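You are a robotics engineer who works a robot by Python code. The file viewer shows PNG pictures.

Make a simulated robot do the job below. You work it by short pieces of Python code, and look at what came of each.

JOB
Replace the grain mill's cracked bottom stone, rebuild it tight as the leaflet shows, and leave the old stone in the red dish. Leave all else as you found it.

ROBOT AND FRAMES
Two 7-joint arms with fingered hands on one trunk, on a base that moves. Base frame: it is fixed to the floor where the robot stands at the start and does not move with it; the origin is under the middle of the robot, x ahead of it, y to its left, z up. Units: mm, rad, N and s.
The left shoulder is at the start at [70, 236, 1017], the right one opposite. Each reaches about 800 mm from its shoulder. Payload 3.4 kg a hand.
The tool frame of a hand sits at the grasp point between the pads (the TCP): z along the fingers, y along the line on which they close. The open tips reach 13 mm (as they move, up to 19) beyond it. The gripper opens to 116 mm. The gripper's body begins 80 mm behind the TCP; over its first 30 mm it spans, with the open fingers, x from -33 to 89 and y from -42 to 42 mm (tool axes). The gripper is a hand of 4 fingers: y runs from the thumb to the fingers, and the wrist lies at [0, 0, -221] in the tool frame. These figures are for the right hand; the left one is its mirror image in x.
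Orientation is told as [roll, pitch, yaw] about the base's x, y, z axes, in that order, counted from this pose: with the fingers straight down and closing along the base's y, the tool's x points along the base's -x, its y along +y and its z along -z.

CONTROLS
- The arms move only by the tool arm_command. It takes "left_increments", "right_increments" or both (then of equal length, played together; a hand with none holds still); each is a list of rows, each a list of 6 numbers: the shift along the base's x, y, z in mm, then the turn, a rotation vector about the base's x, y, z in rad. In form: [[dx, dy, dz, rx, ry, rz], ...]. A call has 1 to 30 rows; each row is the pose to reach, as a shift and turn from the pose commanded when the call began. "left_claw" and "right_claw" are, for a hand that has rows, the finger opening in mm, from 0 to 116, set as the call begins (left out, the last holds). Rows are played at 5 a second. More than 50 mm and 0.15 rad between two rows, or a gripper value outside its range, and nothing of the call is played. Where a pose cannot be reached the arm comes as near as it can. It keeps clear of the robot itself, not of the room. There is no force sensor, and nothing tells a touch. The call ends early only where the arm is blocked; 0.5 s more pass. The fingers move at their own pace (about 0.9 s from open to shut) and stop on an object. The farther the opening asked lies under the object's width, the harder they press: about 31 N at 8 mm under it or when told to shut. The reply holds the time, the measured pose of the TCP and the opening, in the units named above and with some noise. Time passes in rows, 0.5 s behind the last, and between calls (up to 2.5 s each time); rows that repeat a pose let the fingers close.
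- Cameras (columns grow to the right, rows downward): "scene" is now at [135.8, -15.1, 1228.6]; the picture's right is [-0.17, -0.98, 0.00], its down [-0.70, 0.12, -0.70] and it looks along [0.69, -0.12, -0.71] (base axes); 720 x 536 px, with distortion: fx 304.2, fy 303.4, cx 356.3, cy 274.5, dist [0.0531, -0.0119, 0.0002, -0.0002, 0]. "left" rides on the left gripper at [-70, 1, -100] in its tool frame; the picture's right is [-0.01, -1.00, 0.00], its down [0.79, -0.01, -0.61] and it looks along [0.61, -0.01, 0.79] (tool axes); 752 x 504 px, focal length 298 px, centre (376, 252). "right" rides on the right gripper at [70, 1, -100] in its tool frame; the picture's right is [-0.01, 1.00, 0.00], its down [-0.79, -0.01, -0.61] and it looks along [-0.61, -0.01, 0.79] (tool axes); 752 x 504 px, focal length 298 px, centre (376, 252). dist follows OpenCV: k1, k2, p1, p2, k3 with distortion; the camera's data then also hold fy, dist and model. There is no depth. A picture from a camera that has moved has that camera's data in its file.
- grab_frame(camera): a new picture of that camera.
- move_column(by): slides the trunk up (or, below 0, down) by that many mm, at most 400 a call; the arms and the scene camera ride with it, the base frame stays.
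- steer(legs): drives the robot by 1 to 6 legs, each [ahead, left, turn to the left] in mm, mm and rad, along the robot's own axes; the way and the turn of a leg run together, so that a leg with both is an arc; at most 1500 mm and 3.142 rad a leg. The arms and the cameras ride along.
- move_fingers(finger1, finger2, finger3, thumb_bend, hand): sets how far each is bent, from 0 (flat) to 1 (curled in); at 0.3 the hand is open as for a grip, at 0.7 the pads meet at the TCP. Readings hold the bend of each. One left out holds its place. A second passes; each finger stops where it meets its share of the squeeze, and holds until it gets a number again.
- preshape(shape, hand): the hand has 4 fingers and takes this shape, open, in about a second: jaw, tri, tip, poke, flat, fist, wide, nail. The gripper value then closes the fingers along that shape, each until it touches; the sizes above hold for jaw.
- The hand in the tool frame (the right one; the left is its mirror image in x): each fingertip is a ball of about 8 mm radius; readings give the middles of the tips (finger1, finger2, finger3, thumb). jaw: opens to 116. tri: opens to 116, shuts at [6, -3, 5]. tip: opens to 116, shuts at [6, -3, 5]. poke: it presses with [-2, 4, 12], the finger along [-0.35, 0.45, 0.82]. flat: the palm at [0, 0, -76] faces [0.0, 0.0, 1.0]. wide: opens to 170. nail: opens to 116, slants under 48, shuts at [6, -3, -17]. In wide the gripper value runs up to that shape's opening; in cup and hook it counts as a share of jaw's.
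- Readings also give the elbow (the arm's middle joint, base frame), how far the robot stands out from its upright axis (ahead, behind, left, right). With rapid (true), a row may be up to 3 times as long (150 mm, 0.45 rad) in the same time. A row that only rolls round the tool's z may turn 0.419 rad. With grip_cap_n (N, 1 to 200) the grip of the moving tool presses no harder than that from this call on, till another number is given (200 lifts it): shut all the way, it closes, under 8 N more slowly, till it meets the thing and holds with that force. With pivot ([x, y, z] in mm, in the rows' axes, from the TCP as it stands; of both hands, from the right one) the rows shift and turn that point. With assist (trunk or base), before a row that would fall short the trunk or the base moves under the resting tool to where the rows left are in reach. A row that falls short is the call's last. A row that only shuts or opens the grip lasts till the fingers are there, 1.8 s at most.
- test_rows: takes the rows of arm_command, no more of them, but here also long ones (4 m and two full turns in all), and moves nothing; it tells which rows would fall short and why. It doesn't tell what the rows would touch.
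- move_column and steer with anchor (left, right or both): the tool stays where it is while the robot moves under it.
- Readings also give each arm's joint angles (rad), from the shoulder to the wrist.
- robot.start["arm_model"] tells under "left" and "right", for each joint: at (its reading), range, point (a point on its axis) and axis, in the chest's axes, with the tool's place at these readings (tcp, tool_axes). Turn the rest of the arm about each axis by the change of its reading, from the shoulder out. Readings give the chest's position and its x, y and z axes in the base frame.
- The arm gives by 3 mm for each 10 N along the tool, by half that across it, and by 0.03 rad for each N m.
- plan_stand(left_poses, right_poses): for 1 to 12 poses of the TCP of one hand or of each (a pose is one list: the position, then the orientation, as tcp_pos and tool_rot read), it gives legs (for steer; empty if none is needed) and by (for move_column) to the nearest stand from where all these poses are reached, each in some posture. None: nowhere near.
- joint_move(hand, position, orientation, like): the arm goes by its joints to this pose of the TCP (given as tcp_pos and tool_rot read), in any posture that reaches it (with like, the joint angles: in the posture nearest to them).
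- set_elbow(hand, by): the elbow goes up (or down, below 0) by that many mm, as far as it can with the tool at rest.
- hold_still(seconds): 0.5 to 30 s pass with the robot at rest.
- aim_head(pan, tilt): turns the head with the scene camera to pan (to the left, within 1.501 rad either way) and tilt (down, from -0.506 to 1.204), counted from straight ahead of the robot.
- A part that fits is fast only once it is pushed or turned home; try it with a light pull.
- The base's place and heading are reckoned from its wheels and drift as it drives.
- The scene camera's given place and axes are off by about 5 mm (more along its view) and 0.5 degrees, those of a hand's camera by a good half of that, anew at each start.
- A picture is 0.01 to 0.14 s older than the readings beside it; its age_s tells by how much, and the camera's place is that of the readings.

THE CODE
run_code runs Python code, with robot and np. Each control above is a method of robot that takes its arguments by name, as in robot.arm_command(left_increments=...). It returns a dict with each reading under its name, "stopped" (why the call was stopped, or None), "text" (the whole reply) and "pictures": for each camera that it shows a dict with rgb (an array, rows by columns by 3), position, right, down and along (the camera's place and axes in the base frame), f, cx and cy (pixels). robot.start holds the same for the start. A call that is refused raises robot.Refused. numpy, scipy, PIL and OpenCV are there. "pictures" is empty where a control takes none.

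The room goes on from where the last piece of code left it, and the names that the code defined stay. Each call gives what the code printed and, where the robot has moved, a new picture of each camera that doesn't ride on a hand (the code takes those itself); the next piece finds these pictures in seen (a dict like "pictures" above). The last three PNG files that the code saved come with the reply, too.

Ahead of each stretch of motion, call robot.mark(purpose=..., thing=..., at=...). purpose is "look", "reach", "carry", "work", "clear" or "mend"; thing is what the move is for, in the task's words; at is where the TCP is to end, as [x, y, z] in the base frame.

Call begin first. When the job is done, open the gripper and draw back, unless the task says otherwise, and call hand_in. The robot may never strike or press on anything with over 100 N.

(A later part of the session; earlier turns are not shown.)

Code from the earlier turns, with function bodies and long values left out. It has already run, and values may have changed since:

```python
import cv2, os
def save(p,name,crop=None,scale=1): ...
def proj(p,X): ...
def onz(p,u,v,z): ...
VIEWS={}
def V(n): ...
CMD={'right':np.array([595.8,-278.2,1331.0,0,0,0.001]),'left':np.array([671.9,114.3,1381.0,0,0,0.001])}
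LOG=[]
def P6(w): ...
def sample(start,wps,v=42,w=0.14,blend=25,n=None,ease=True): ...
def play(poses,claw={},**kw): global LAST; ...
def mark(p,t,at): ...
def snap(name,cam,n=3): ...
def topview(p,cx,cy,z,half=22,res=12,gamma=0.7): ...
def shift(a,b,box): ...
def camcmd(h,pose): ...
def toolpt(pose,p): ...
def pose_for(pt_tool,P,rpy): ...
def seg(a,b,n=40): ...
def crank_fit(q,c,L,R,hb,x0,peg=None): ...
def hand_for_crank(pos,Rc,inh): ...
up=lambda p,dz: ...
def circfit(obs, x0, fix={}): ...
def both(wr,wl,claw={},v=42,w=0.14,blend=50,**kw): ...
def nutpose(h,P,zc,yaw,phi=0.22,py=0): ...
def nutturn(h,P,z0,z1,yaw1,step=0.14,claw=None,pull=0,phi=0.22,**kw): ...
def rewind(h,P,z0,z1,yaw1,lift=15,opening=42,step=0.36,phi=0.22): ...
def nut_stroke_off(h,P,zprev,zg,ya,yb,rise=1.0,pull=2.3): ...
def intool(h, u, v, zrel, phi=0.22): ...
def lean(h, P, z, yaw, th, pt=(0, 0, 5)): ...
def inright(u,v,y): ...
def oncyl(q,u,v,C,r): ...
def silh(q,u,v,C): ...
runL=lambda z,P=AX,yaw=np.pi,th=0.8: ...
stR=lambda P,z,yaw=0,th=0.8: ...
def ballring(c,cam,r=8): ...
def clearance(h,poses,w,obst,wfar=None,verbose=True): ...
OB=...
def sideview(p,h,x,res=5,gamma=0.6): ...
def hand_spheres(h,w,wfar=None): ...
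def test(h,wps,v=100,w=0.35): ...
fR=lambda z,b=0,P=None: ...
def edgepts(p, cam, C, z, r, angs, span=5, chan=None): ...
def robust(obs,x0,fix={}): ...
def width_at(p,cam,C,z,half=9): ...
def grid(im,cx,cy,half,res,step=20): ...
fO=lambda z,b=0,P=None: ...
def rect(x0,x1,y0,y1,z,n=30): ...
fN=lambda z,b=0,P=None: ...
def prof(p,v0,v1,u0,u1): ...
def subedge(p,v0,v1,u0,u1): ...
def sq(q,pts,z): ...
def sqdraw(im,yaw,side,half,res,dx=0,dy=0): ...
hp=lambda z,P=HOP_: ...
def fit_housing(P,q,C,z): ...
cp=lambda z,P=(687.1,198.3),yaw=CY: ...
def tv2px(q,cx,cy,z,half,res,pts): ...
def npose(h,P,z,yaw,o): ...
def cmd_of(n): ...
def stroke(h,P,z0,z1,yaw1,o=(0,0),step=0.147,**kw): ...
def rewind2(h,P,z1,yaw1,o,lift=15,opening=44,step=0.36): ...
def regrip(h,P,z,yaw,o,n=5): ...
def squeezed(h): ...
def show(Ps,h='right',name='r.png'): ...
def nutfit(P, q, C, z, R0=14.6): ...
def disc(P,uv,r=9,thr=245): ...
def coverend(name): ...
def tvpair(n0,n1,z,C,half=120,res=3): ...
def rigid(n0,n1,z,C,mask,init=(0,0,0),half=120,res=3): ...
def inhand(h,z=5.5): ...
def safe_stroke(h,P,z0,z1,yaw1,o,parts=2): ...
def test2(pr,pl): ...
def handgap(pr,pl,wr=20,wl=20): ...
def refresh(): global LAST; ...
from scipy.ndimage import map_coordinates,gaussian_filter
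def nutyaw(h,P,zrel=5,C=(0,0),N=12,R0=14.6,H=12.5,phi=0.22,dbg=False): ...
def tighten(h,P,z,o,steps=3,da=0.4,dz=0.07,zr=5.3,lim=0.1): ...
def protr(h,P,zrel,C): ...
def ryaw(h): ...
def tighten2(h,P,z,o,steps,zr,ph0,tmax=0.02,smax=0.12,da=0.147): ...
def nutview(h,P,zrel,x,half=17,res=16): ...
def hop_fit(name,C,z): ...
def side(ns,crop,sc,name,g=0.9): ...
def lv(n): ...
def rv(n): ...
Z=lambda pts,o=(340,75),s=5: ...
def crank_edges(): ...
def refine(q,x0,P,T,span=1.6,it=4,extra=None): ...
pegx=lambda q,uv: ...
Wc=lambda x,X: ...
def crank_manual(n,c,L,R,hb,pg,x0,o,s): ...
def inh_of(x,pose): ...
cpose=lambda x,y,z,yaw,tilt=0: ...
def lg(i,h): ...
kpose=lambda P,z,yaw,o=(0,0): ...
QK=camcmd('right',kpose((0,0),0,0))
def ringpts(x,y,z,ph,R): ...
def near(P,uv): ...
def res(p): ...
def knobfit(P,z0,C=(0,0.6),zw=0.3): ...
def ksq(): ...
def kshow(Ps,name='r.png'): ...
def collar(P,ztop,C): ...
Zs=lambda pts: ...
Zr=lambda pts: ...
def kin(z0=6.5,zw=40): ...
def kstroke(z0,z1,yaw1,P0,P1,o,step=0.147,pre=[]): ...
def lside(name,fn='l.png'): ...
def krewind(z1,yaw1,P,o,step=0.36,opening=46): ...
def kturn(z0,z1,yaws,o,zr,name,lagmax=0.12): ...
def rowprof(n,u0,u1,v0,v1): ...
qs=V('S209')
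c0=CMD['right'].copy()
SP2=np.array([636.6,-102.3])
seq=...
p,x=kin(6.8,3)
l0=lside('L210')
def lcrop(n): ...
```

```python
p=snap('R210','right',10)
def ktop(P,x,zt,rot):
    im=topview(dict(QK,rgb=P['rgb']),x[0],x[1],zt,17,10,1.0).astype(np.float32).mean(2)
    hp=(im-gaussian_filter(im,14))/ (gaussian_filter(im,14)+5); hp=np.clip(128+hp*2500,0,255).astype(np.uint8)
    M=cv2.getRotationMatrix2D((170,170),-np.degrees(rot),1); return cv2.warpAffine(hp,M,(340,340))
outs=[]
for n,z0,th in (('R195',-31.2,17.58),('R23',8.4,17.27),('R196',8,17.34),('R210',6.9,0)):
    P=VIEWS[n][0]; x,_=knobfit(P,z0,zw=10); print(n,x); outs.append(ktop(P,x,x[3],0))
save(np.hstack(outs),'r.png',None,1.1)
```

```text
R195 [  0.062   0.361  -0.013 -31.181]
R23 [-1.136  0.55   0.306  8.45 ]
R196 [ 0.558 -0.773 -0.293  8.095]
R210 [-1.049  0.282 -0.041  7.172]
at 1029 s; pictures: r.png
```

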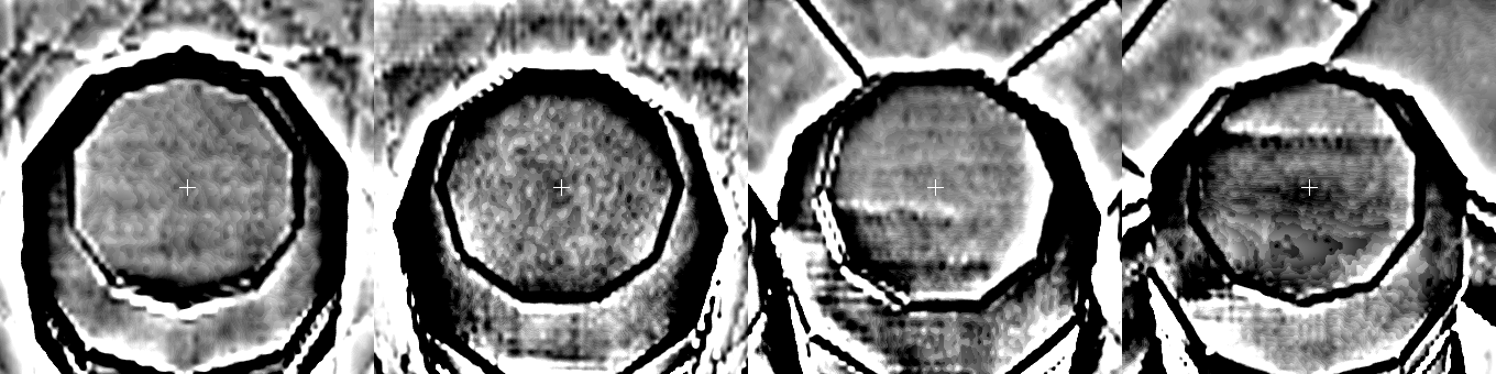

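```python
ko2=(-0.9,0.0); zk=1057.6
k=kpose(SP2,zk,1.92,ko2)
mark('work','knob',kpose(SP2,zk-0.6,-1.4,ko2))
play({'right':[kpose(SP2,zk,2.06,ko2),k]})
play({'right':[k]*7},{'right':0})
p,x=kin(6.9); pics=[p]; ph=x[2]
def ksteps(n,da,z0,lagmax,ph,zr=6.9,tmax=0.010):
    out=[]; x=None
    for i in range(n):
        z=CMD['right'][2]
        kstroke(z,z-da*0.2,CMD['right'][5]-da,SP2,SP2,ko2)
        p,x=kin(zr); out.append(p); lag=(x[2]-ph+0.2)%0.628-0.2; print('   lag',round(lag,3),'ryaw',round(ryaw('right'),3))
        if not (ksq() and -3<x[0]<1.5 and lag<lagmax and ryaw('right')<tmax): print('stop'); break
    return out,x
if ksq() and -3<x[0]<1.2:
    o_,x=ksteps(2,0.44,zk,0.13,ph); pics+=o_
kshow(pics); save(lside('L211'),'l.png',None,10)
```

```text
right t=1030.0 cmd=[ 642.8 -119.3 1057.6] yaw=1.920 err=[0.8 0.1 0.1] rerr=[-0.004  0.004  0.001] w=49.3 q7=-2.318 stop=None
right t=1036.4 cmd=[ 642.8 -119.3 1057.6] yaw=1.920 err=[-0.8 -0.2 -1.1] rerr=[-0.005  0.003 -0.001] w=8.9 q7=-2.316 stop=None
   knob in hand [-0.457  1.044  0.237  7.053] -3.71 tips [  6.1  20.1 -20.4  -2.7]
right t=1039.1 cmd=[ 635.  -120.3 1057.5] yaw=1.480 err=[ 0.1  0.2 -0.5] rerr=[ 0.001 -0.     0.02 ] w=8.6 q7=-1.871 stop=None
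   knob in hand [-0.446  1.004  0.048  6.988] -3.16 tips [  6.1  19.8 -20.4  -2.7]
   lag -0.189 ryaw 0.02
stop
at 1042 s; pictures: scene, r.png, l.png
```

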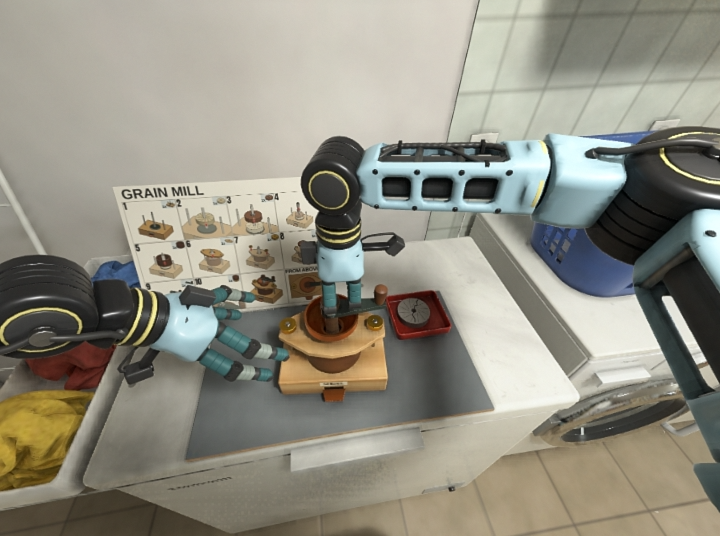

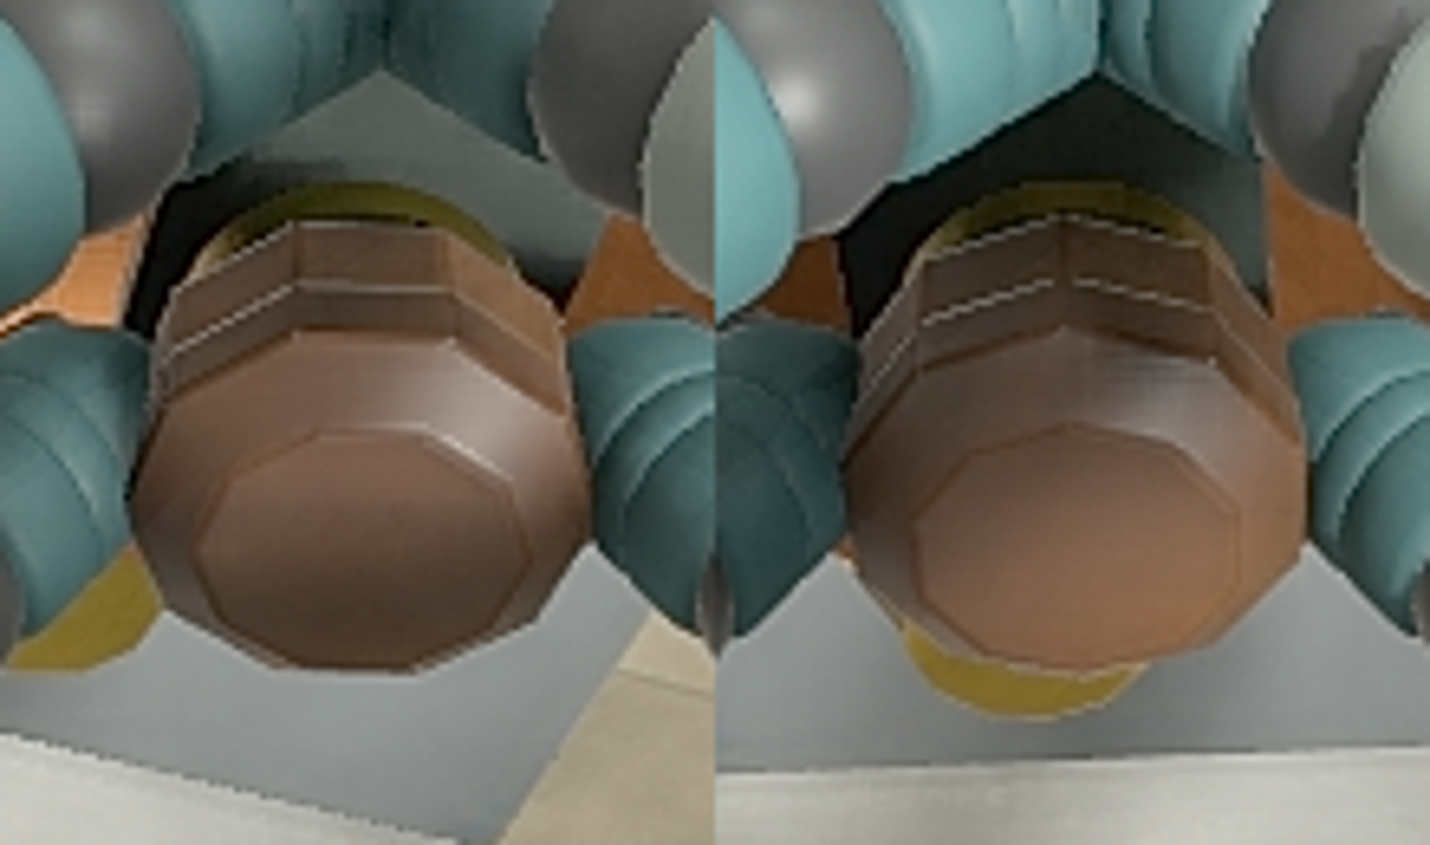

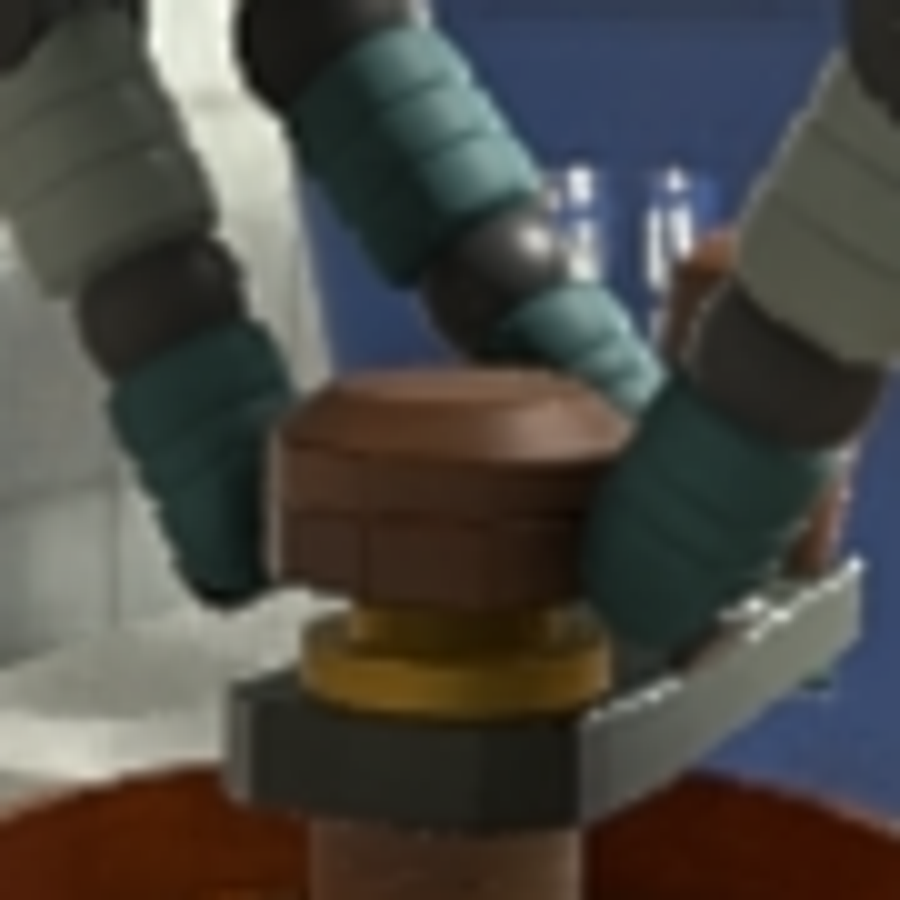

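```python
c0=CMD['right'].copy(); l0=CMD['left'].copy()
qs=V('S209'); print('peg',onz(qs,345+505/14-.5,270+245/14-.5,1074))
OB.update(peg=(640,-185,12,1080),knob=(636.6,-102.3,16,1065))
RE=np.r_[540,-330,1140,0,0,0.5]
ar=sample(c0,[up(c0,70),RE],42,0.14,35)
LE=np.r_[520,190,1125,0,0.35,1.2]
al=sample(l0,[LE],42,0.14,35,n=len(ar))
clearance('right',ar,50,{k:OB[k] for k in ('peg','knob','hopper')}); clearance('left',al,106,{k:OB[k] for k in ('peg','knob','hopper','nutL')})
print(min(handgap(a_,b_,50,106) for a_,b_ in zip(ar,al))); test2(ar,al)
```

```text
peg [ 635.5 -186.7 1074. ]
   peg (30.1, 0, [19.0, -33.0, 5.0])
   knob (9.5, 0, [-19.0, 33.0, 5.0])
   hopper (39.3, 0, [-19.0, 33.0, 5.0])
   peg (177.7, 0, [19.0, 61.0, 5.0])
   knob (106.7, 0, [19.0, -61.0, 5.0])
   hopper (92.6, 0, [19.0, -61.0, 5.0])
   nutL (78.5, 0, [-19.0, -61.0, 5.0])
83.9
11 ['every row is in reach']
at 1044 s; pictures: scene
```

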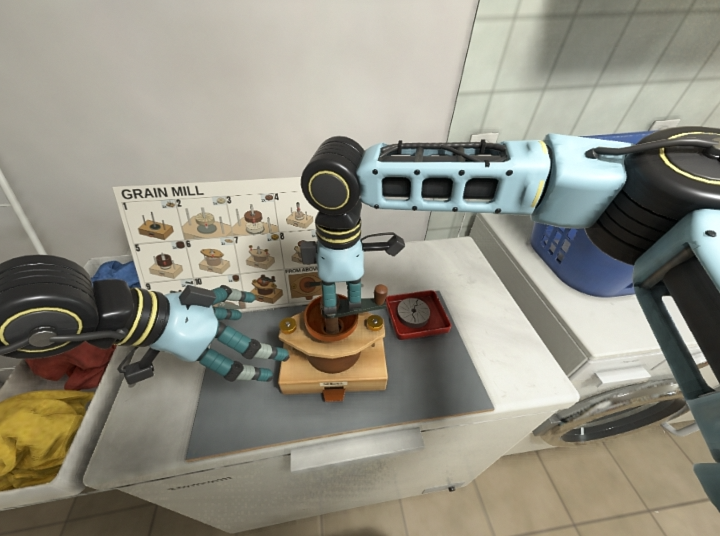

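```python
mark('clear','knob',RE)
play({'right':[c0]*2},{'right':52})
p,x=kin(6.9,3); l=snap('L212','left',4)
save(np.rot90(l['rgb'][0:330,230:560],2),'l.png',None,3)
play({'right':ar,'left':al},{'right':90})
S=snap('S213','scene',5); save(S,'s.png',(230,230,530,430),4.5)
r=snap('R213','right',3); save(r,'r.png',None,1.6)
```

```text
right t=1045.4 cmd=[ 635.  -120.3 1057.5] yaw=1.480 err=[ 0.7 -0.9  1.2] rerr=[ 0.001 -0.     0.001] w=51.7 q7=-1.855 stop=None
   knob in hand [-1.081  0.975  0.075  6.69 ] -3.1 tips [ 33.5  35.5 -34.2 -34.3]
right t=1048.6 cmd=[ 540. -330. 1140.] yaw=0.500 err=[-0.1  0.1  0.3] rerr=[-0.004 -0.     0.   ] w=89.9 q7=-1.105 stop=None
left t=1048.6 cmd=[ 520.  190. 1125.] yaw=1.200 err=[0.6 0.3 0.5] rerr=[-0.002  0.004  0.001] w=106.4 q7=0.353 stop=None
at 1049 s; pictures: scene, l.png, s.png, r.png
```

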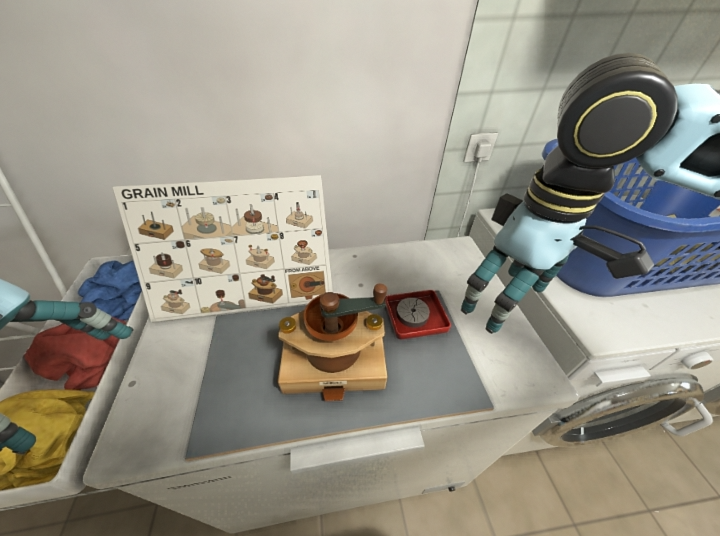

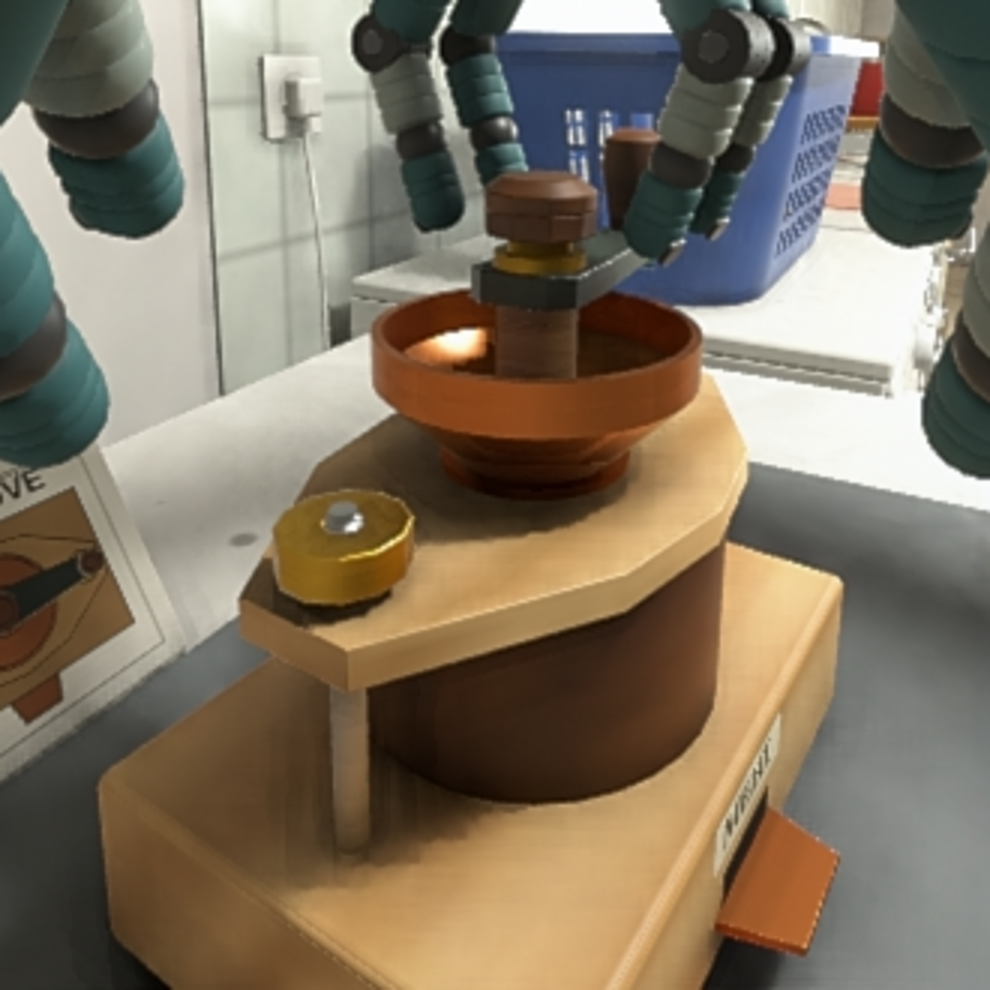

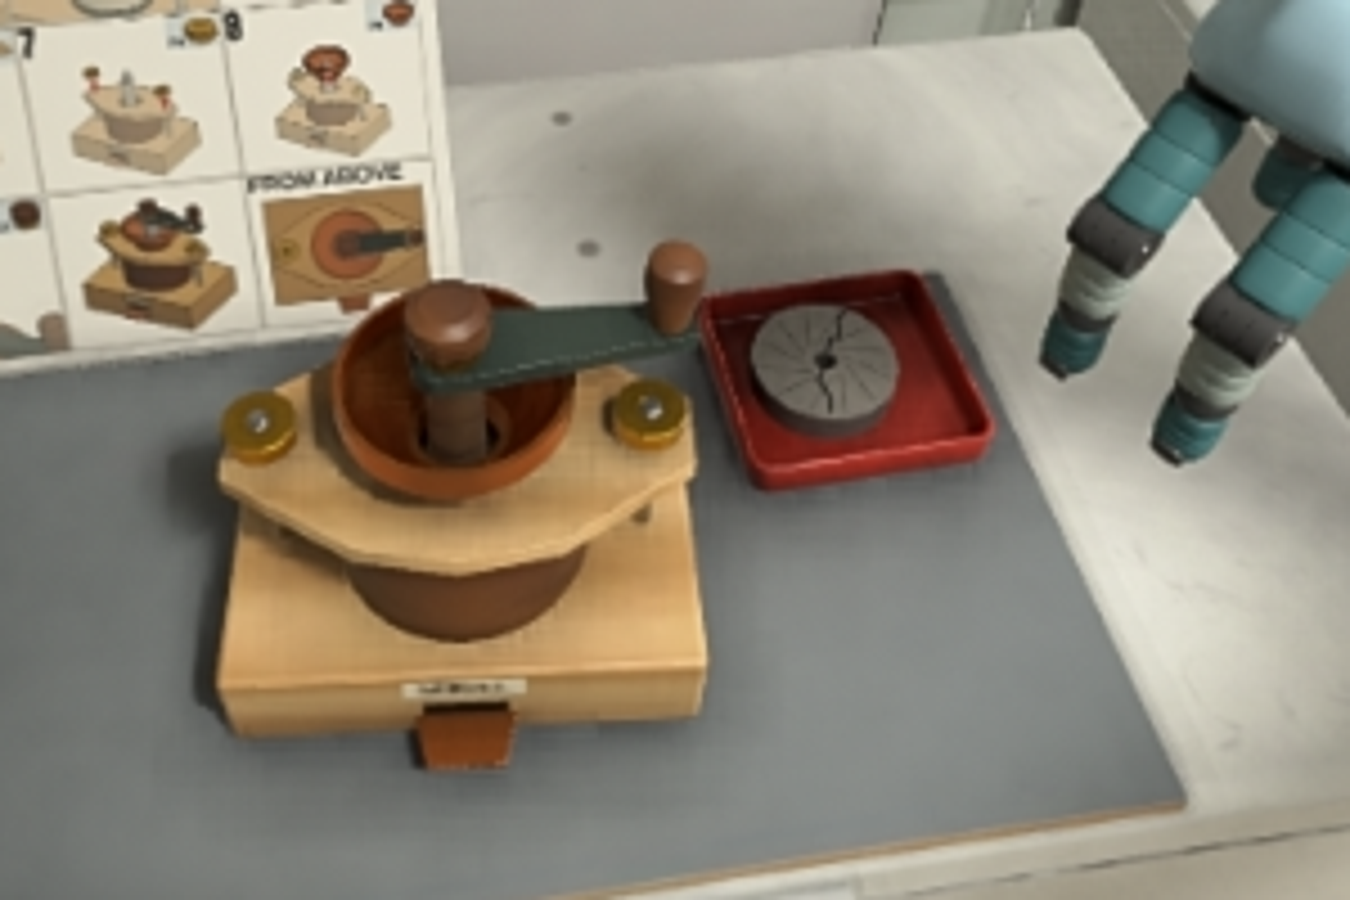

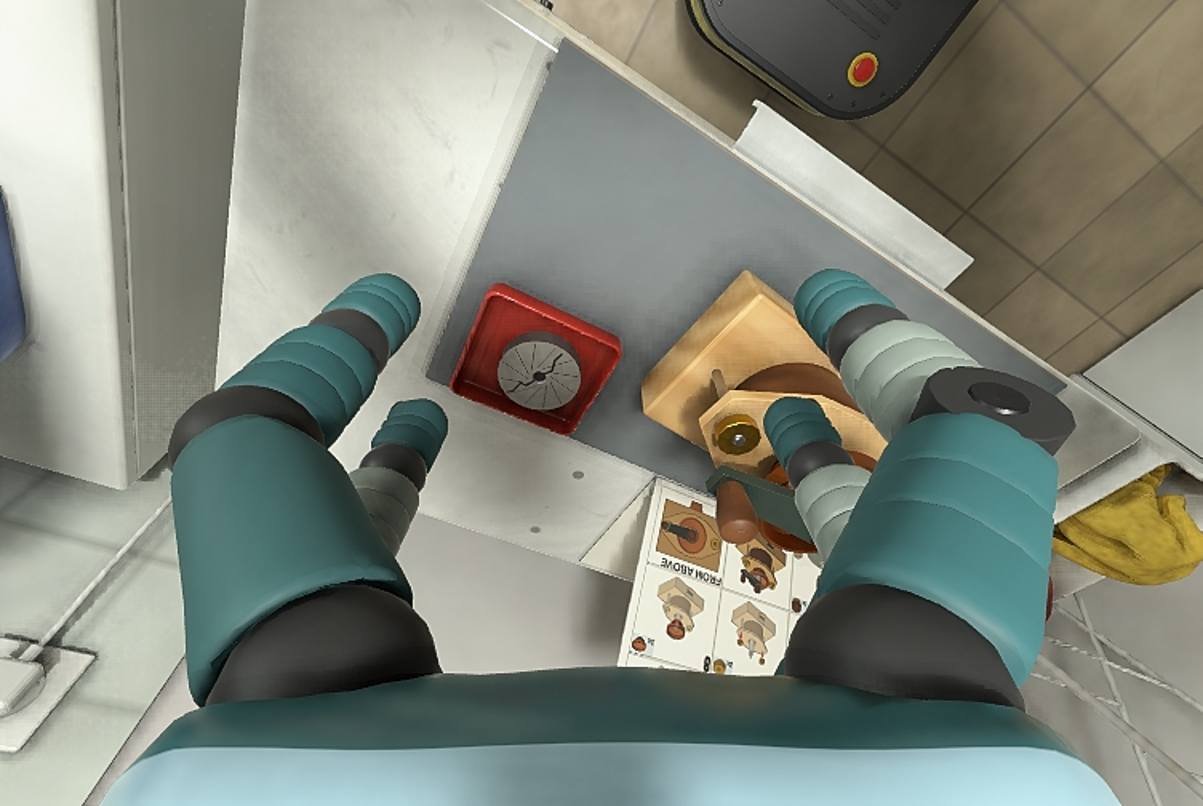

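```python
def lg2(i):
    c,r_=LOG[i]; s=''
    for h in ('right','left'):
        s_=1 if h=='right' else -1; P=toolpt(c[h],[-19*s_,0,4.5])
        if 975<P[2]<1030 and abs(P[0]-640)<30 and abs(c[h][4])>0.1 and abs(c[h][4])<0.3:
            s+=f" | {h[0]} {P.round(1)} yaw {c[h][5]:.2f} ez {r_[h+'_tcp_pos'][2]-c[h][2]:.1f} ry {(r_[h+'_tool_rot'][2]-c[h][5]+np.pi)%(2*np.pi)-np.pi:.3f} {np.array(r_[h+'_fingertips'])[:,1]}"
    if s: print(i,r_['clock'],s)
for i in range(175,266): lg2(i)
for n in VIEWS:
    if n[0]=='R' and n[1:].isdigit() and (int(n[1:])>=148 and int(n[1:])<=177 or 45<=int(n[1:])<=54):
        try: c=cmd_of(n); print(n,toolpt(c,[-19,0,4.5]).round(1),round(c[5],2),end='; ')
        except Exception as e: print(n,e)
```

```text
-4.9]
213 670.6  | r [ 645.7 -151.   990.4] yaw -0.55 ez 0.9 ry 0.000 [  5.9  18.3 -19.4  -3.2] | l [ 625.  190. 1010.] yaw 3.50 ez 0.8 ry -0.005 [  4.7  19.7 -17.   -4.9]
214 675.9  | r [ 645.7 -151.   990.4] yaw -0.55 ez 0.8 ry -0.002 [ 28.9  34.1 -30.9 -29.9] | l [ 625.  190. 1010.] yaw 3.50 ez 0.8 ry -0.003 [  4.7  19.7 -17.   -4.9]
215 679.1  | l [ 646.2    7.1 1011.5] yaw 3.70 ez -0.2 ry 0.000 [  4.7  19.7 -17.   -4.9]
216 684.9  | l [ 645.6    6.6 1002.5] yaw 3.70 ez -0.5 ry 0.000 [  4.7  19.7 -17.   -4.9]
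217 687.7  | l [645.9   6.8 992.6] yaw 3.70 ez 1.1 ry 0.002 [  4.7  19.7 -17.   -4.9]
218 695.5  | l [645.8   3.8 991.5] yaw -0.65 ez 1.6 ry 0.002 [  4.7  19.7 -17.   -4.9]
219 698.3  | l [645.5   6.5 991.2] yaw -2.25 ez 2.3 ry 0.002 [  4.7  19.7 -17.   -4.9]
220 701.4  | l [645.5   6.5 991.2] yaw -2.25 ez 1.5 ry 0.002 [ 30.5  31.6 -30.1 -30.3]
221 705.5  | l [646.1   5.3 991.2] yaw 3.70 ez 2.1 ry 0.005 [ 30.5  29.7 -30.1 -30.3]
222 711.5  | l [646.1   5.3 991.2] yaw 3.70 ez -0.1 ry 0.003 [  6.4  19.8 -17.7  -2.8]
223 720.4  | l [647.3   4.4 990.5] yaw -0.65 ez 1.2 ry 0.004 [ 5.1 12.2  4.3 -2.8]
224 723.0  | l [646.1   5.  990.2] yaw -2.25 ez 1.7 ry -0.006 [ 6.2 12.2  5.2 -2.1]
225 724.7  | l [ 649.9    1.6 1015.7] yaw -2.25 ez 1.5 ry 0.000 [ 6.3 12.2  4.7 -1.8]
226 725.8  | l [ 649.9    1.6 1015.7] yaw -2.25 ez 1.2 ry 0.000 [ 29.6  29.9 -29.8 -31. ]
227 730.0  | l [634.5  -7.7 991.2] yaw 3.70 ez 1.5 ry -0.002 [ 29.6  29.9 -29.8 -31. ]
228 735.9  | l [634.5  -7.7 991.2] yaw 3.70 ez -0.2 ry -0.002 [  7.3  19.3 -16.7  -2.5]
229 742.9  | l [633.6 -10.8 990.5] yaw 0.73 ez 0.4 ry 0.005 [  7.3  20.3 -16.7  -2.5]
230 749.5  | l [633.9  -7.6 990. ] yaw -2.25 ez 2.1 ry 0.003 [  7.3  19.2 -16.7  -2.5]
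231 753.8  | l [633.9  -7.6 990. ] yaw -2.25 ez 2.2 ry 0.002 [ 30.2  32.7 -31.3 -29.7]
232 757.9  | l [634.5  -7.7 990.6] yaw 3.70 ez 0.6 ry -0.002 [ 30.2  30.  -30.6 -29.7]
233 763.9  | l [634.8  -7.1 990.6] yaw 3.70 ez -0.0 ry 0.002 [  5.6  20.5 -17.1  -3.6]
234 772.2  | l [631.9  -9.2 989.9] yaw -0.63 ez 0.9 ry -0.003 [ 5.3 11.5  5.6  1.7]
235 773.8  | l [ 634.3   -8.4 1014.9] yaw -0.63 ez 0.8 ry 0.000 [ 5.3 11.5  4.7  0. ]
236 774.9  | l [ 634.3   -8.4 1014.9] yaw -0.63 ez 0.6 ry 0.000 [ 30.1  29.1 -28.9 -30.4]
237 777.5  | r [ 645.  -177.4  990.2] yaw -0.11 ez 0.9 ry -0.004 [ 28.9  30.5 -30.9 -29.9] | l [647.6 -21.3 990.2] yaw 2.29 ez 1.2 ry 0.004 [ 30.1  29.1 -29.7 -30.4]
238 779.1  | r [ 645.8 -177.7  990.1] yaw -0.11 ez 2.3 ry 0.000 [  9.2  20.9 -24.1  -5.1] | l [648.6 -22.4 990.3] yaw 2.29 ez 0.9 ry -0.001 [ 12.9  23.3 -20.9  -9.4]
239 788.0  | r [ 645.8 -177.7  990.1] yaw -0.11 ez 0.7 ry -0.002 [  7.5  18.6 -20.5  -1.9] | l [647.4 -23.8 990.2] yaw 1.48 ez 0.2 ry 0.000 [  6.4  20.3 -17.3  -3.3]
240 792.8  | r [ 645.8 -177.7  990.1] yaw -0.11 ez 0.7 ry 0.000 [  7.5  18.6 -20.5  -1.9] | l [646.6 -24.  990.1] yaw 1.08 ez 0.6 ry 0.000 [  6.4  20.3 -17.3  -3.3]
241 795.2  | r [ 645.8 -177.7  990.1] yaw -0.11 ez 0.7 ry 0.000 [  7.5  18.6 -20.5  -1.9] | l [645.7 -23.9 990. ] yaw 0.68 ez 1.0 ry -0.003 [  6.4  20.3 -17.3  -3.3]
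242 797.6  | r [ 645.8 -177.7  990.1] yaw -0.11 ez 0.7 ry 0.000 [  7.5  18.6 -20.5  -1.9] | l [644.9 -23.5 989.9] yaw 0.28 ez 0.4 ry 0.006 [  6.4  20.3 -17.3  -3.3]
243 799.9  | r [ 645.8 -177.7  990.1] yaw -0.11 ez 0.7 ry 0.000 [  7.5  18.6 -20.5  -1.9] | l [644.4 -22.8 989.9] yaw -0.12 ez -0.1 ry 0.003 [  6.4  20.3 -17.3  -3.3]
244 802.2  | r [ 645.8 -177.7  990.1] yaw -0.11 ez 0.7 ry 0.000 [  7.5  18.6 -20.5  -1.9] | l [644.2 -21.9 989.8] yaw -0.52 ez 1.2 ry 0.003 [  6.4  20.3 -17.3  -3.3]
245 804.6  | r [ 645.8 -177.7  990.1] yaw -0.11 ez 0.7 ry 0.000 [  7.5  18.6 -20.5  -1.9] | l [644.3 -21.  989.7] yaw -0.92 ez 0.9 ry 0.007 [  6.4  20.3 -17.3  -3.3]
246 807.2  | r [ 645.8 -177.7  990.1] yaw -0.11 ez 1.2 ry 0.000 [ 9.8  0.  -8.7  3.2] | l [644.8 -20.3 989.7] yaw -1.32 ez 1.3 ry 0.001 [  7.1  15.  -15.6   5. ]
247 814.2  | r [ 645.8 -176.9 1013.1] yaw -0.11 ez -0.1 ry -0.006 [ 7.9 -4.5 -6.   5.2] | l [644.8 -20.3 989.7] yaw -1.32 ez 1.2 ry 0.003 [  8.3  15.  -15.6   4.9]
248 816.1  | r [ 645.8 -176.9 1013.1] yaw -0.11 ez -0.0 ry -0.006 [ 30.5  30.3 -30.2 -28.4] | l [644.8 -20.3 989.7] yaw -1.32 ez 1.2 ry 0.001 [ 29.1  29.9 -30.6 -30.1]
249 819.0  | r [ 627.7 -179.6  990.4] yaw -1.17 ez 1.5 ry -0.003 [ 30.5  30.3 -30.2 -29.4] | l [ 646.4   -4.  1010. ] yaw 1.98 ez 1.0 ry 0.003 [ 30.   29.9 -29.7 -30.1]
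250 819.8  | r [ 627.5 -179.   990.6] yaw -0.99 ez 0.6 ry -0.001 [ 30.5  30.3 -30.2 -29.4] | l [ 646.4   -4.  1010. ] yaw 1.98 ez 0.8 ry -0.002 [ 30.   29.9 -29.7 -30.1]
251 822.3  | r [ 627.5 -179.   990.6] yaw -0.99 ez 0.4 ry 0.002 [  7.1  17.  -20.   -2.1] | l [ 646.4   -4.  1010. ] yaw 1.98 ez 0.8 ry -0.002 [ 30.   29.9 -29.7 -30.1]
252 823.0  | r [ 627.5 -179.   990.6] yaw -1.14 ez -0.0 ry 0.003 [  7.1  17.  -20.   -2.1] | l [ 646.4   -4.  1010. ] yaw 1.98 ez 0.8 ry -0.004 [ 30.   29.9 -29.7 -30.1]
253 823.6  | r [ 627.4 -179.1  990.6] yaw -1.28 ez 0.6 ry 0.007 [  7.1  17.  -20.   -2.1] | l [ 646.4   -4.  1010. ] yaw 1.98 ez 0.8 ry 0.000 [ 30.   29.9 -29.7 -30.1]
254 824.3  | r [ 627.3 -179.1  990.5] yaw -1.43 ez 0.3 ry 0.006 [  7.1  17.  -20.   -2.1] | l [ 646.4   -4.  1010. ] yaw 1.98 ez 0.7 ry 0.000 [ 30.   29.9 -29.7 -30.1]
255 824.9  | r [ 627.2 -179.1  990.5] yaw -1.58 ez 0.1 ry 0.009 [  8.1  14.8 -18.1   3. ] | l [ 646.4   -4.  1010. ] yaw 1.98 ez 0.7 ry 0.000 [ 30.   29.9 -29.7 -30.1]
256 825.5  | r [ 627.1 -179.1  990.5] yaw -1.73 ez 0.6 ry 0.007 [  8.1  14.8 -18.1   3. ] | l [ 646.4   -4.  1010. ] yaw 1.98 ez 1.9 ry 0.000 [ 30.   29.9 -29.7 -30.1]
257 826.2  | r [ 627.  -179.1  990.5] yaw -1.87 ez 0.6 ry 0.012 [  8.1  14.8 -18.1   3. ] | l [ 646.4   -4.  1010. ] yaw 1.98 ez 2.0 ry 0.000 [ 30.   29.9 -29.7 -30.1]
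258 826.8  | r [ 626.9 -179.   990.5] yaw -2.02 ez 1.4 ry 0.007 [  8.1  14.8 -18.1   3. ] | l [ 646.4   -4.  1010. ] yaw 1.98 ez 2.1 ry -0.002 [ 30.   29.9 -29.7 -30.1]
259 827.5  | r [ 626.9 -179.   990.4] yaw -2.17 ez -0.3 ry 0.014 [  8.1  14.8 -18.1   3. ] | l [ 646.4   -4.  1010. ] yaw 1.98 ez 2.0 ry -0.002 [ 30.   29.9 -29.7 -30.1]
260 828.2  | r [ 626.8 -178.9  990.4] yaw -2.31 ez 0.0 ry 0.008 [  8.1  14.8 -18.1   3. ] | l [ 646.4   -4.  1010. ] yaw 1.98 ez 2.0 ry -0.002 [ 30.   29.9 -29.7 -30.1]
261 828.9  | r [ 626.7 -178.9  990.5] yaw -2.46 ez 0.2 ry 0.009 [  8.1  14.6 -18.1   3. ] | l [ 646.4   -4.  1010. ] yaw 1.98 ez 2.1 ry -0.002 [ 30.   29.9 -29.7 -30.1]
262 829.5  | r [ 626.7 -178.8  990.5] yaw -2.61 ez 0.5 ry 0.012 [  8.1  14.6 -18.1   3. ] | l [ 646.4   -4.  1010. ] yaw 1.98 ez 2.1 ry -0.002 [ 30.   29.9 -29.7 -30.1]
263 830.2  | r [ 626.6 -178.7  990.5] yaw -2.75 ez 0.5 ry 0.011 [  8.1  14.6 -16.4   3. ] | l [ 646.4   -4.  1010. ] yaw 1.98 ez 2.0 ry -0.001 [ 30.   29.9 -29.7 -30.1]
264 830.9  | r [ 626.6 -178.6  990.5] yaw -2.90 ez 0.3 ry 0.013 [  8.1  16.9 -16.4   3. ] | l [ 646.4   -4.  1010. ] yaw 1.98 ez 2.1 ry 0.000 [ 30.   29.9 -29.7 -30.1]
265 832.6  | r [ 626.6 -178.6  990.5] yaw -2.90 ez 0.4 ry -0.002 [ 29.9  30.  -31.7 -29.7] | l [ 646.4   -4.  1010. ] yaw 1.98 ez -0.5 ry 0.000 [ 30.   29.9 -29.7 -30.1]
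R45 [ 645.  -150.2  991. ] -3.3; R46 [ 645.  -150.2  991. ] -3.3; R47 [ 645.  -150.2  991.2] -1.99; R48 [ 645.  -150.2  992.3] 2.35; R49 [ 645.  -150.2  993.8] 2.55; R50 [ 645.  -150.2  994. ] -1.5; R51 [ 645.  -150.2 1018. ] 1.4; R52 [ 615. -452.  866.] 0.2; R53 [ 616.9 -451.   859. ] 0.2; R54 [ 616.9 -451.   859. ] 0.2; R148 [ 641.8 -188.9 1052.6] 1.5; R151 [ 615. -451.  885.] 0.2; R152 [ 616.9 -451.   859. ] 0.2; R153 [ 616.9 -451.   859. ] 0.2; R154 [ 644.8 -150.7 1013. ] 2.55; R155 [ 643.3 -150.9 1002.5] 2.55; R156 [ 645.  -150.2  994.6] 2.55; R157 [ 643.5 -150.8  991.2] -3.3; R158 [ 645.  -150.2  991. ] -3.3; R159 [ 644.7 -150.4  991.2] -3.3; R160 [ 643.5 -150.8  991.2] -3.3; R169 [ 640. -245. 1030.] -0.55; R170 [ 640. -245. 1030.] -0.55; R173 [ 640. -245. 1030.] -0.55; R175 [ 645.8 -177.7  990.1] -0.11; R176 [ 645.8 -176.9 1013.1] -0.11; R177 [ 626.6 -178.6  990.5] -2.9;
at 1049 s; pictures: none, as the robot has not moved
```

```python
for i in range(185,214):
    c,r_=LOG[i]; h='right'; P=toolpt(c[h],[-19,0,4.5])
    if 975<P[2]<1030 and abs(P[0]-640)<30: print(i,r_['clock'],P.round(1),round(c[h][5],2),'ez',round(r_[h+'_tcp_pos'][2]-c[h][2],1),'ry',round((r_[h+'_tool_rot'][2]-c[h][5]+np.pi)%(2*np.pi)-np.pi,3),np.array(r_[h+'_fingertips'])[:,1])
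ns=['R45','R46','R47','R48','R49','R157','R158','R159','R160','R175','R176','R177']
ims=[np.clip(255*(VIEWS[n][0]['rgb'][215:315,331:421]/255)**1.0,0,255) for n in ns]
save(np.vstack([np.hstack(ims[:6]),np.hstack(ims[6:])]),'r.png',None,2.8)
side(['S160','S161','S162','S164','S169'],(290,290,400,390),2.7,'s.png')
```

```text
185 549.4 [ 644.8 -151.6  991.5] -1.84 ez 1.8 ry -0.0 [  7.8  18.2 -19.4  -1.9]
186 552.0 [ 643.5 -150.8  991.2] -3.3 ez 1.8 ry 0.004 [  7.8  18.2 -19.4  -1.9]
187 555.9 [ 644.7 -150.4  991.2] -3.3 ez 0.7 ry 0.002 [ 28.5  30.7 -30.5 -28.8]
188 560.2 [ 644.7 -150.4  991.2] 2.55 ez -0.5 ry 0.002 [ 29.5  30.6 -30.5 -30.1]
189 567.8 [ 644.7 -150.4  991.2] 2.55 ez -0.3 ry -0.002 [  4.2  19.9 -18.6  -4. ]
190 575.3 [ 644.7 -150.4  990.4] -1.84 ez 0.1 ry 0.003 [  4.2  18.8 -18.6  -4. ]
191 577.9 [ 644.7 -150.4  990.2] -3.3 ez -0.4 ry 0.003 [  4.2  18.8 -16.8  -4. ]
192 582.4 [ 644.7 -150.4  990.2] -3.3 ez 2.0 ry -0.002 [ 28.8  30.  -32.5 -30.2]
193 586.8 [ 643.7 -149.7  990.7] 2.55 ez 0.2 ry 0.0 [ 30.6  30.  -29.5 -30.2]
194 593.5 [ 643.7 -149.7  990.7] 2.55 ez 0.1 ry 0.0 [  6.9  21.3 -17.1  -3.1]
195 600.8 [ 644.4 -151.6  990. ] -1.84 ez 0.0 ry -0.007 [  6.9  19.2 -16.6  -3.1]
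196 603.7 [ 643.5 -150.2  989.8] -3.3 ez 0.7 ry 0.002 [  6.9  20.1 -16.6  -3.1]
197 608.2 [ 643.5 -150.2  989.8] -3.3 ez 1.7 ry -0.0 [ 30.2  30.9 -35.8 -29.6]
198 610.4 [ 645.1 -151.5  990.3] -1.2 ez 0.7 ry 0.001 [ 30.2  30.9 -29.6 -29.6]
199 617.1 [ 645.1 -151.5  990.3] -1.2 ez -0.4 ry -0.004 [  8.3  18.2 -19.   -0.5]
200 621.0 [ 644.8 -151.6  990.3] -1.49 ez -0.2 ry -0.003 [  8.3  18.2 -19.   -0.5]
201 623.9 [ 644.5 -151.6  990.3] -1.78 ez 0.2 ry 0.004 [  8.3  18.2 -19.   -0.5]
202 626.4 [ 644.1 -151.5  990.3] -2.07 ez 0.7 ry -0.003 [  8.3  18.2 -19.   -0.5]
203 629.3 [ 643.8 -151.2  990.3] -2.36 ez -0.0 ry -0.006 [  8.3  18.2 -19.   -0.5]
204 631.8 [ 643.6 -151.   990.3] -2.65 ez -0.3 ry -0.001 [  8.3  18.2 -19.   -0.5]
205 634.7 [ 643.5 -150.6  990.3] -2.94 ez 0.2 ry -0.004 [  8.3  18.2 -18.7  -0.5]
206 638.4 [ 643.5 -150.2  990.3] -3.3 ez 0.6 ry -0.0 [  8.3  18.2 -17.7  -0.5]
207 643.9 [ 643.5 -150.2  990.3] -3.3 ez 1.7 ry -0.002 [ 30.1  30.5 -33.3 -29.7]
208 646.3 [ 645.5 -151.3  990.2] -0.85 ez 1.3 ry 0.002 [ 29.5  30.5 -29.7 -29.7]
209 653.0 [ 645.5 -151.3  990.2] -0.85 ez 0.8 ry 0.0 [  5.9  16.7 -20.   -3.2]
210 657.2 [ 644.6 -151.6  990.1] -1.66 ez 0.6 ry 0.001 [  5.9  16.7 -19.4  -3.2]
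211 660.3 [ 643.8 -151.1  990. ] -2.47 ez 0.3 ry 0.001 [  5.9  16.7 -19.4  -3.2]
212 663.4 [ 643.5 -150.2  989.8] -3.28 ez 1.6 ry 0.002 [  5.9  18.3 -19.4  -3.2]
213 670.6 [ 645.7 -151.   990.4] -0.55 ez 0.9 ry 0.0 [  5.9  18.3 -19.4  -3.2]
at 1049 s; pictures: r.png, s.png
```

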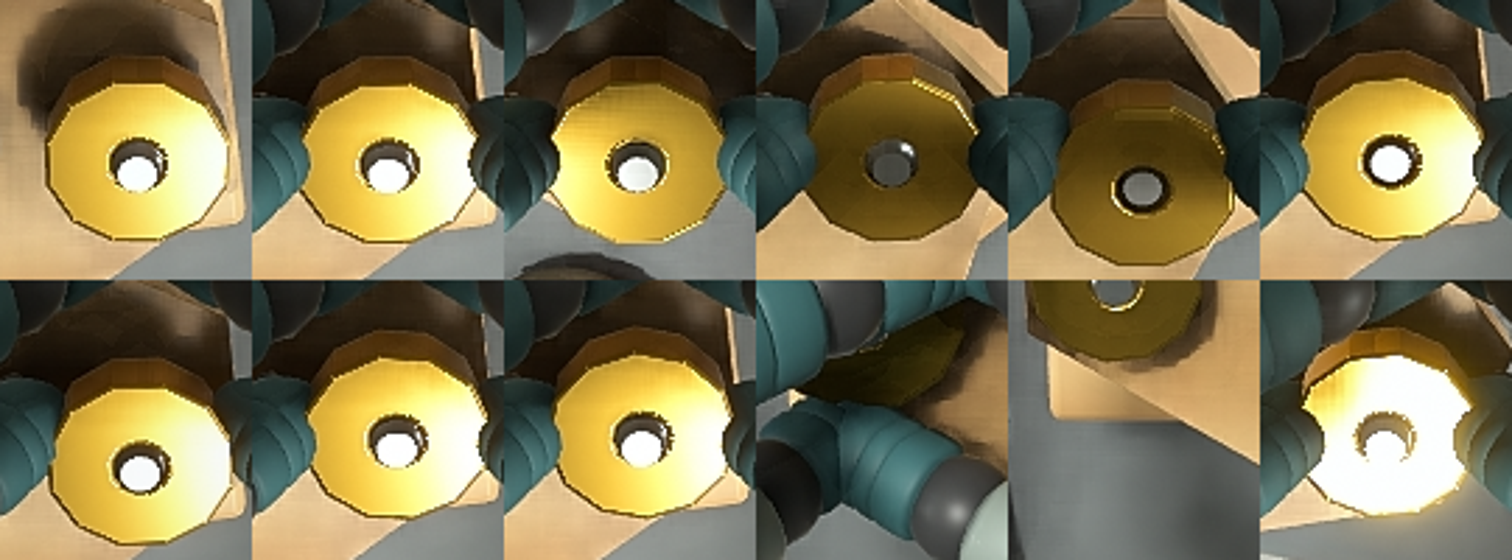

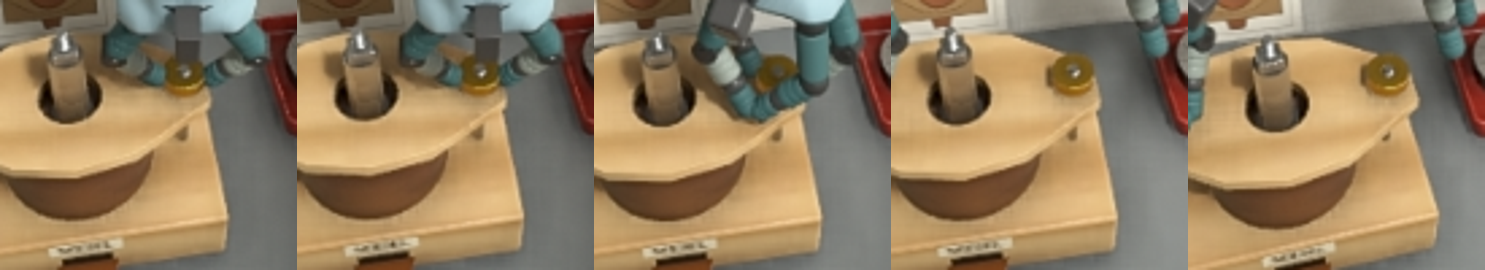

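```python
QN=camcmd('right',nutpose('right',(0,0),0,0))
def stud_off(n,zr=5.0):
    P=VIEWS[n][0]; q=dict(QN,rgb=P['rgb'])
    best=None
    for C in ((-1,0.5),(2,0.5),(-3,0.5),(4,0)):
        x,sc=nutyaw('right',P,zr,C)
        if best is None or sc<best[1]: best=(x,sc)
    x=best[0]; im=P['rgb'].astype(float).min(2)
    # profile along the viewing direction through the nut centre, in mm on the nut's top plane
    s=np.arange(-7,7,0.02); pr=0
    for dy in (-0.8,-0.4,0,0.4,0.8):
        uv=proj(q,np.c_[x[0]+s,np.full(len(s),x[1]+dy),np.full(len(s),zr)]); pr=pr+map_coordinates(P['rgb'].astype(float).mean(2),[uv[:,1],uv[:,0]],order=1)/5
    g=np.gradient(gaussian_filter(pr,6))
    j=np.argmax(np.where((s>-2.9)&(s<0),g,-9)); k=np.argmin(np.where((s>-5.6)&(s<-3.6),g,9))
    return x,round(s[j],2),round(s[k],2),round(s[j]-s[k],2)
for n in ['R45','R46','R47','R157','R158','R159','R160','R177']: print(n,*stud_off(n))
```

```text
R45 [-0.448  0.922  0.249 14.38  10.547] -1.06 -4.48 3.42
R46 [-0.11   0.724  0.272 14.407 11.072] -0.92 -4.8 3.88
R47 [ 0.455  0.562  0.264 14.555 12.07 ] -1.96 -4.44 2.48
R157 [-0.834 -0.13   0.353 14.514 11.236] -2.64 -4.56 1.92
R158 [ 4.028  1.394  0.306 14.56  11.544] -2.04 -4.98 2.94
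R159 [-1.086  2.007  0.205 14.496 10.708] -0.92 -4.3 3.38
R160 [-1.435  0.944  0.057 14.472 10.993] -1.06 -4.44 3.38
R177 [-1.455 -0.85   0.341 14.425 10.948] -1.06 -4.44 3.38
at 1049 s; pictures: none, as the robot has not moved
```

```python
for n in ['S1','S2','S4','S7','S12','S213']: print(n,VIEWS[n][2],V(n)['position'].round(1),V(n)['along'].round(3))
def crop_at(n,P,h=70,w=80):
    uv=proj(V(n),[P])[0].round().astype(int); return VIEWS[n][0]['rgb'][uv[1]-50:uv[1]+30,uv[0]-60:uv[0]+70],uv
ims=[crop_at(n,P)[0] for n,P in (('S2',(645.8,-72,1000)),('S4',(645.8,-72,1000)),('S7',(645.8,-72,1000)),('S213',(636.6,-101.5,1000)))]
save(np.vstack([np.hstack(ims[:2]),np.hstack(ims[2:])]),'s.png',None,5.5)
save(np.hstack([VIEWS[n][0]['rgb'] for n in ('R4','L4')]),'r.png',None,1)
save(np.hstack([VIEWS[n][0]['rgb'] for n in ('R5','R6')]),'l.png',None,1)
```

```text
S1 0 [ 147.1  -11.1 1447.4] [ 0.688 -0.129 -0.714]
S2 2 [ 312.   -86.8 1447.4] [ 0.688 -0.128 -0.714]
S4 2 [ 314.1  -86.  1447.5] [ 0.688 -0.129 -0.714]
S7 2 [ 315.   -87.3 1448.5] [ 0.687 -0.128 -0.715]
S12 2 [ 316.1  -85.1 1445.8] [ 0.687 -0.129 -0.715]
S213 2 [ 312.3  -86.6 1446. ] [ 0.689 -0.128 -0.714]
at 1049 s; pictures: s.png, r.png, l.png
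```

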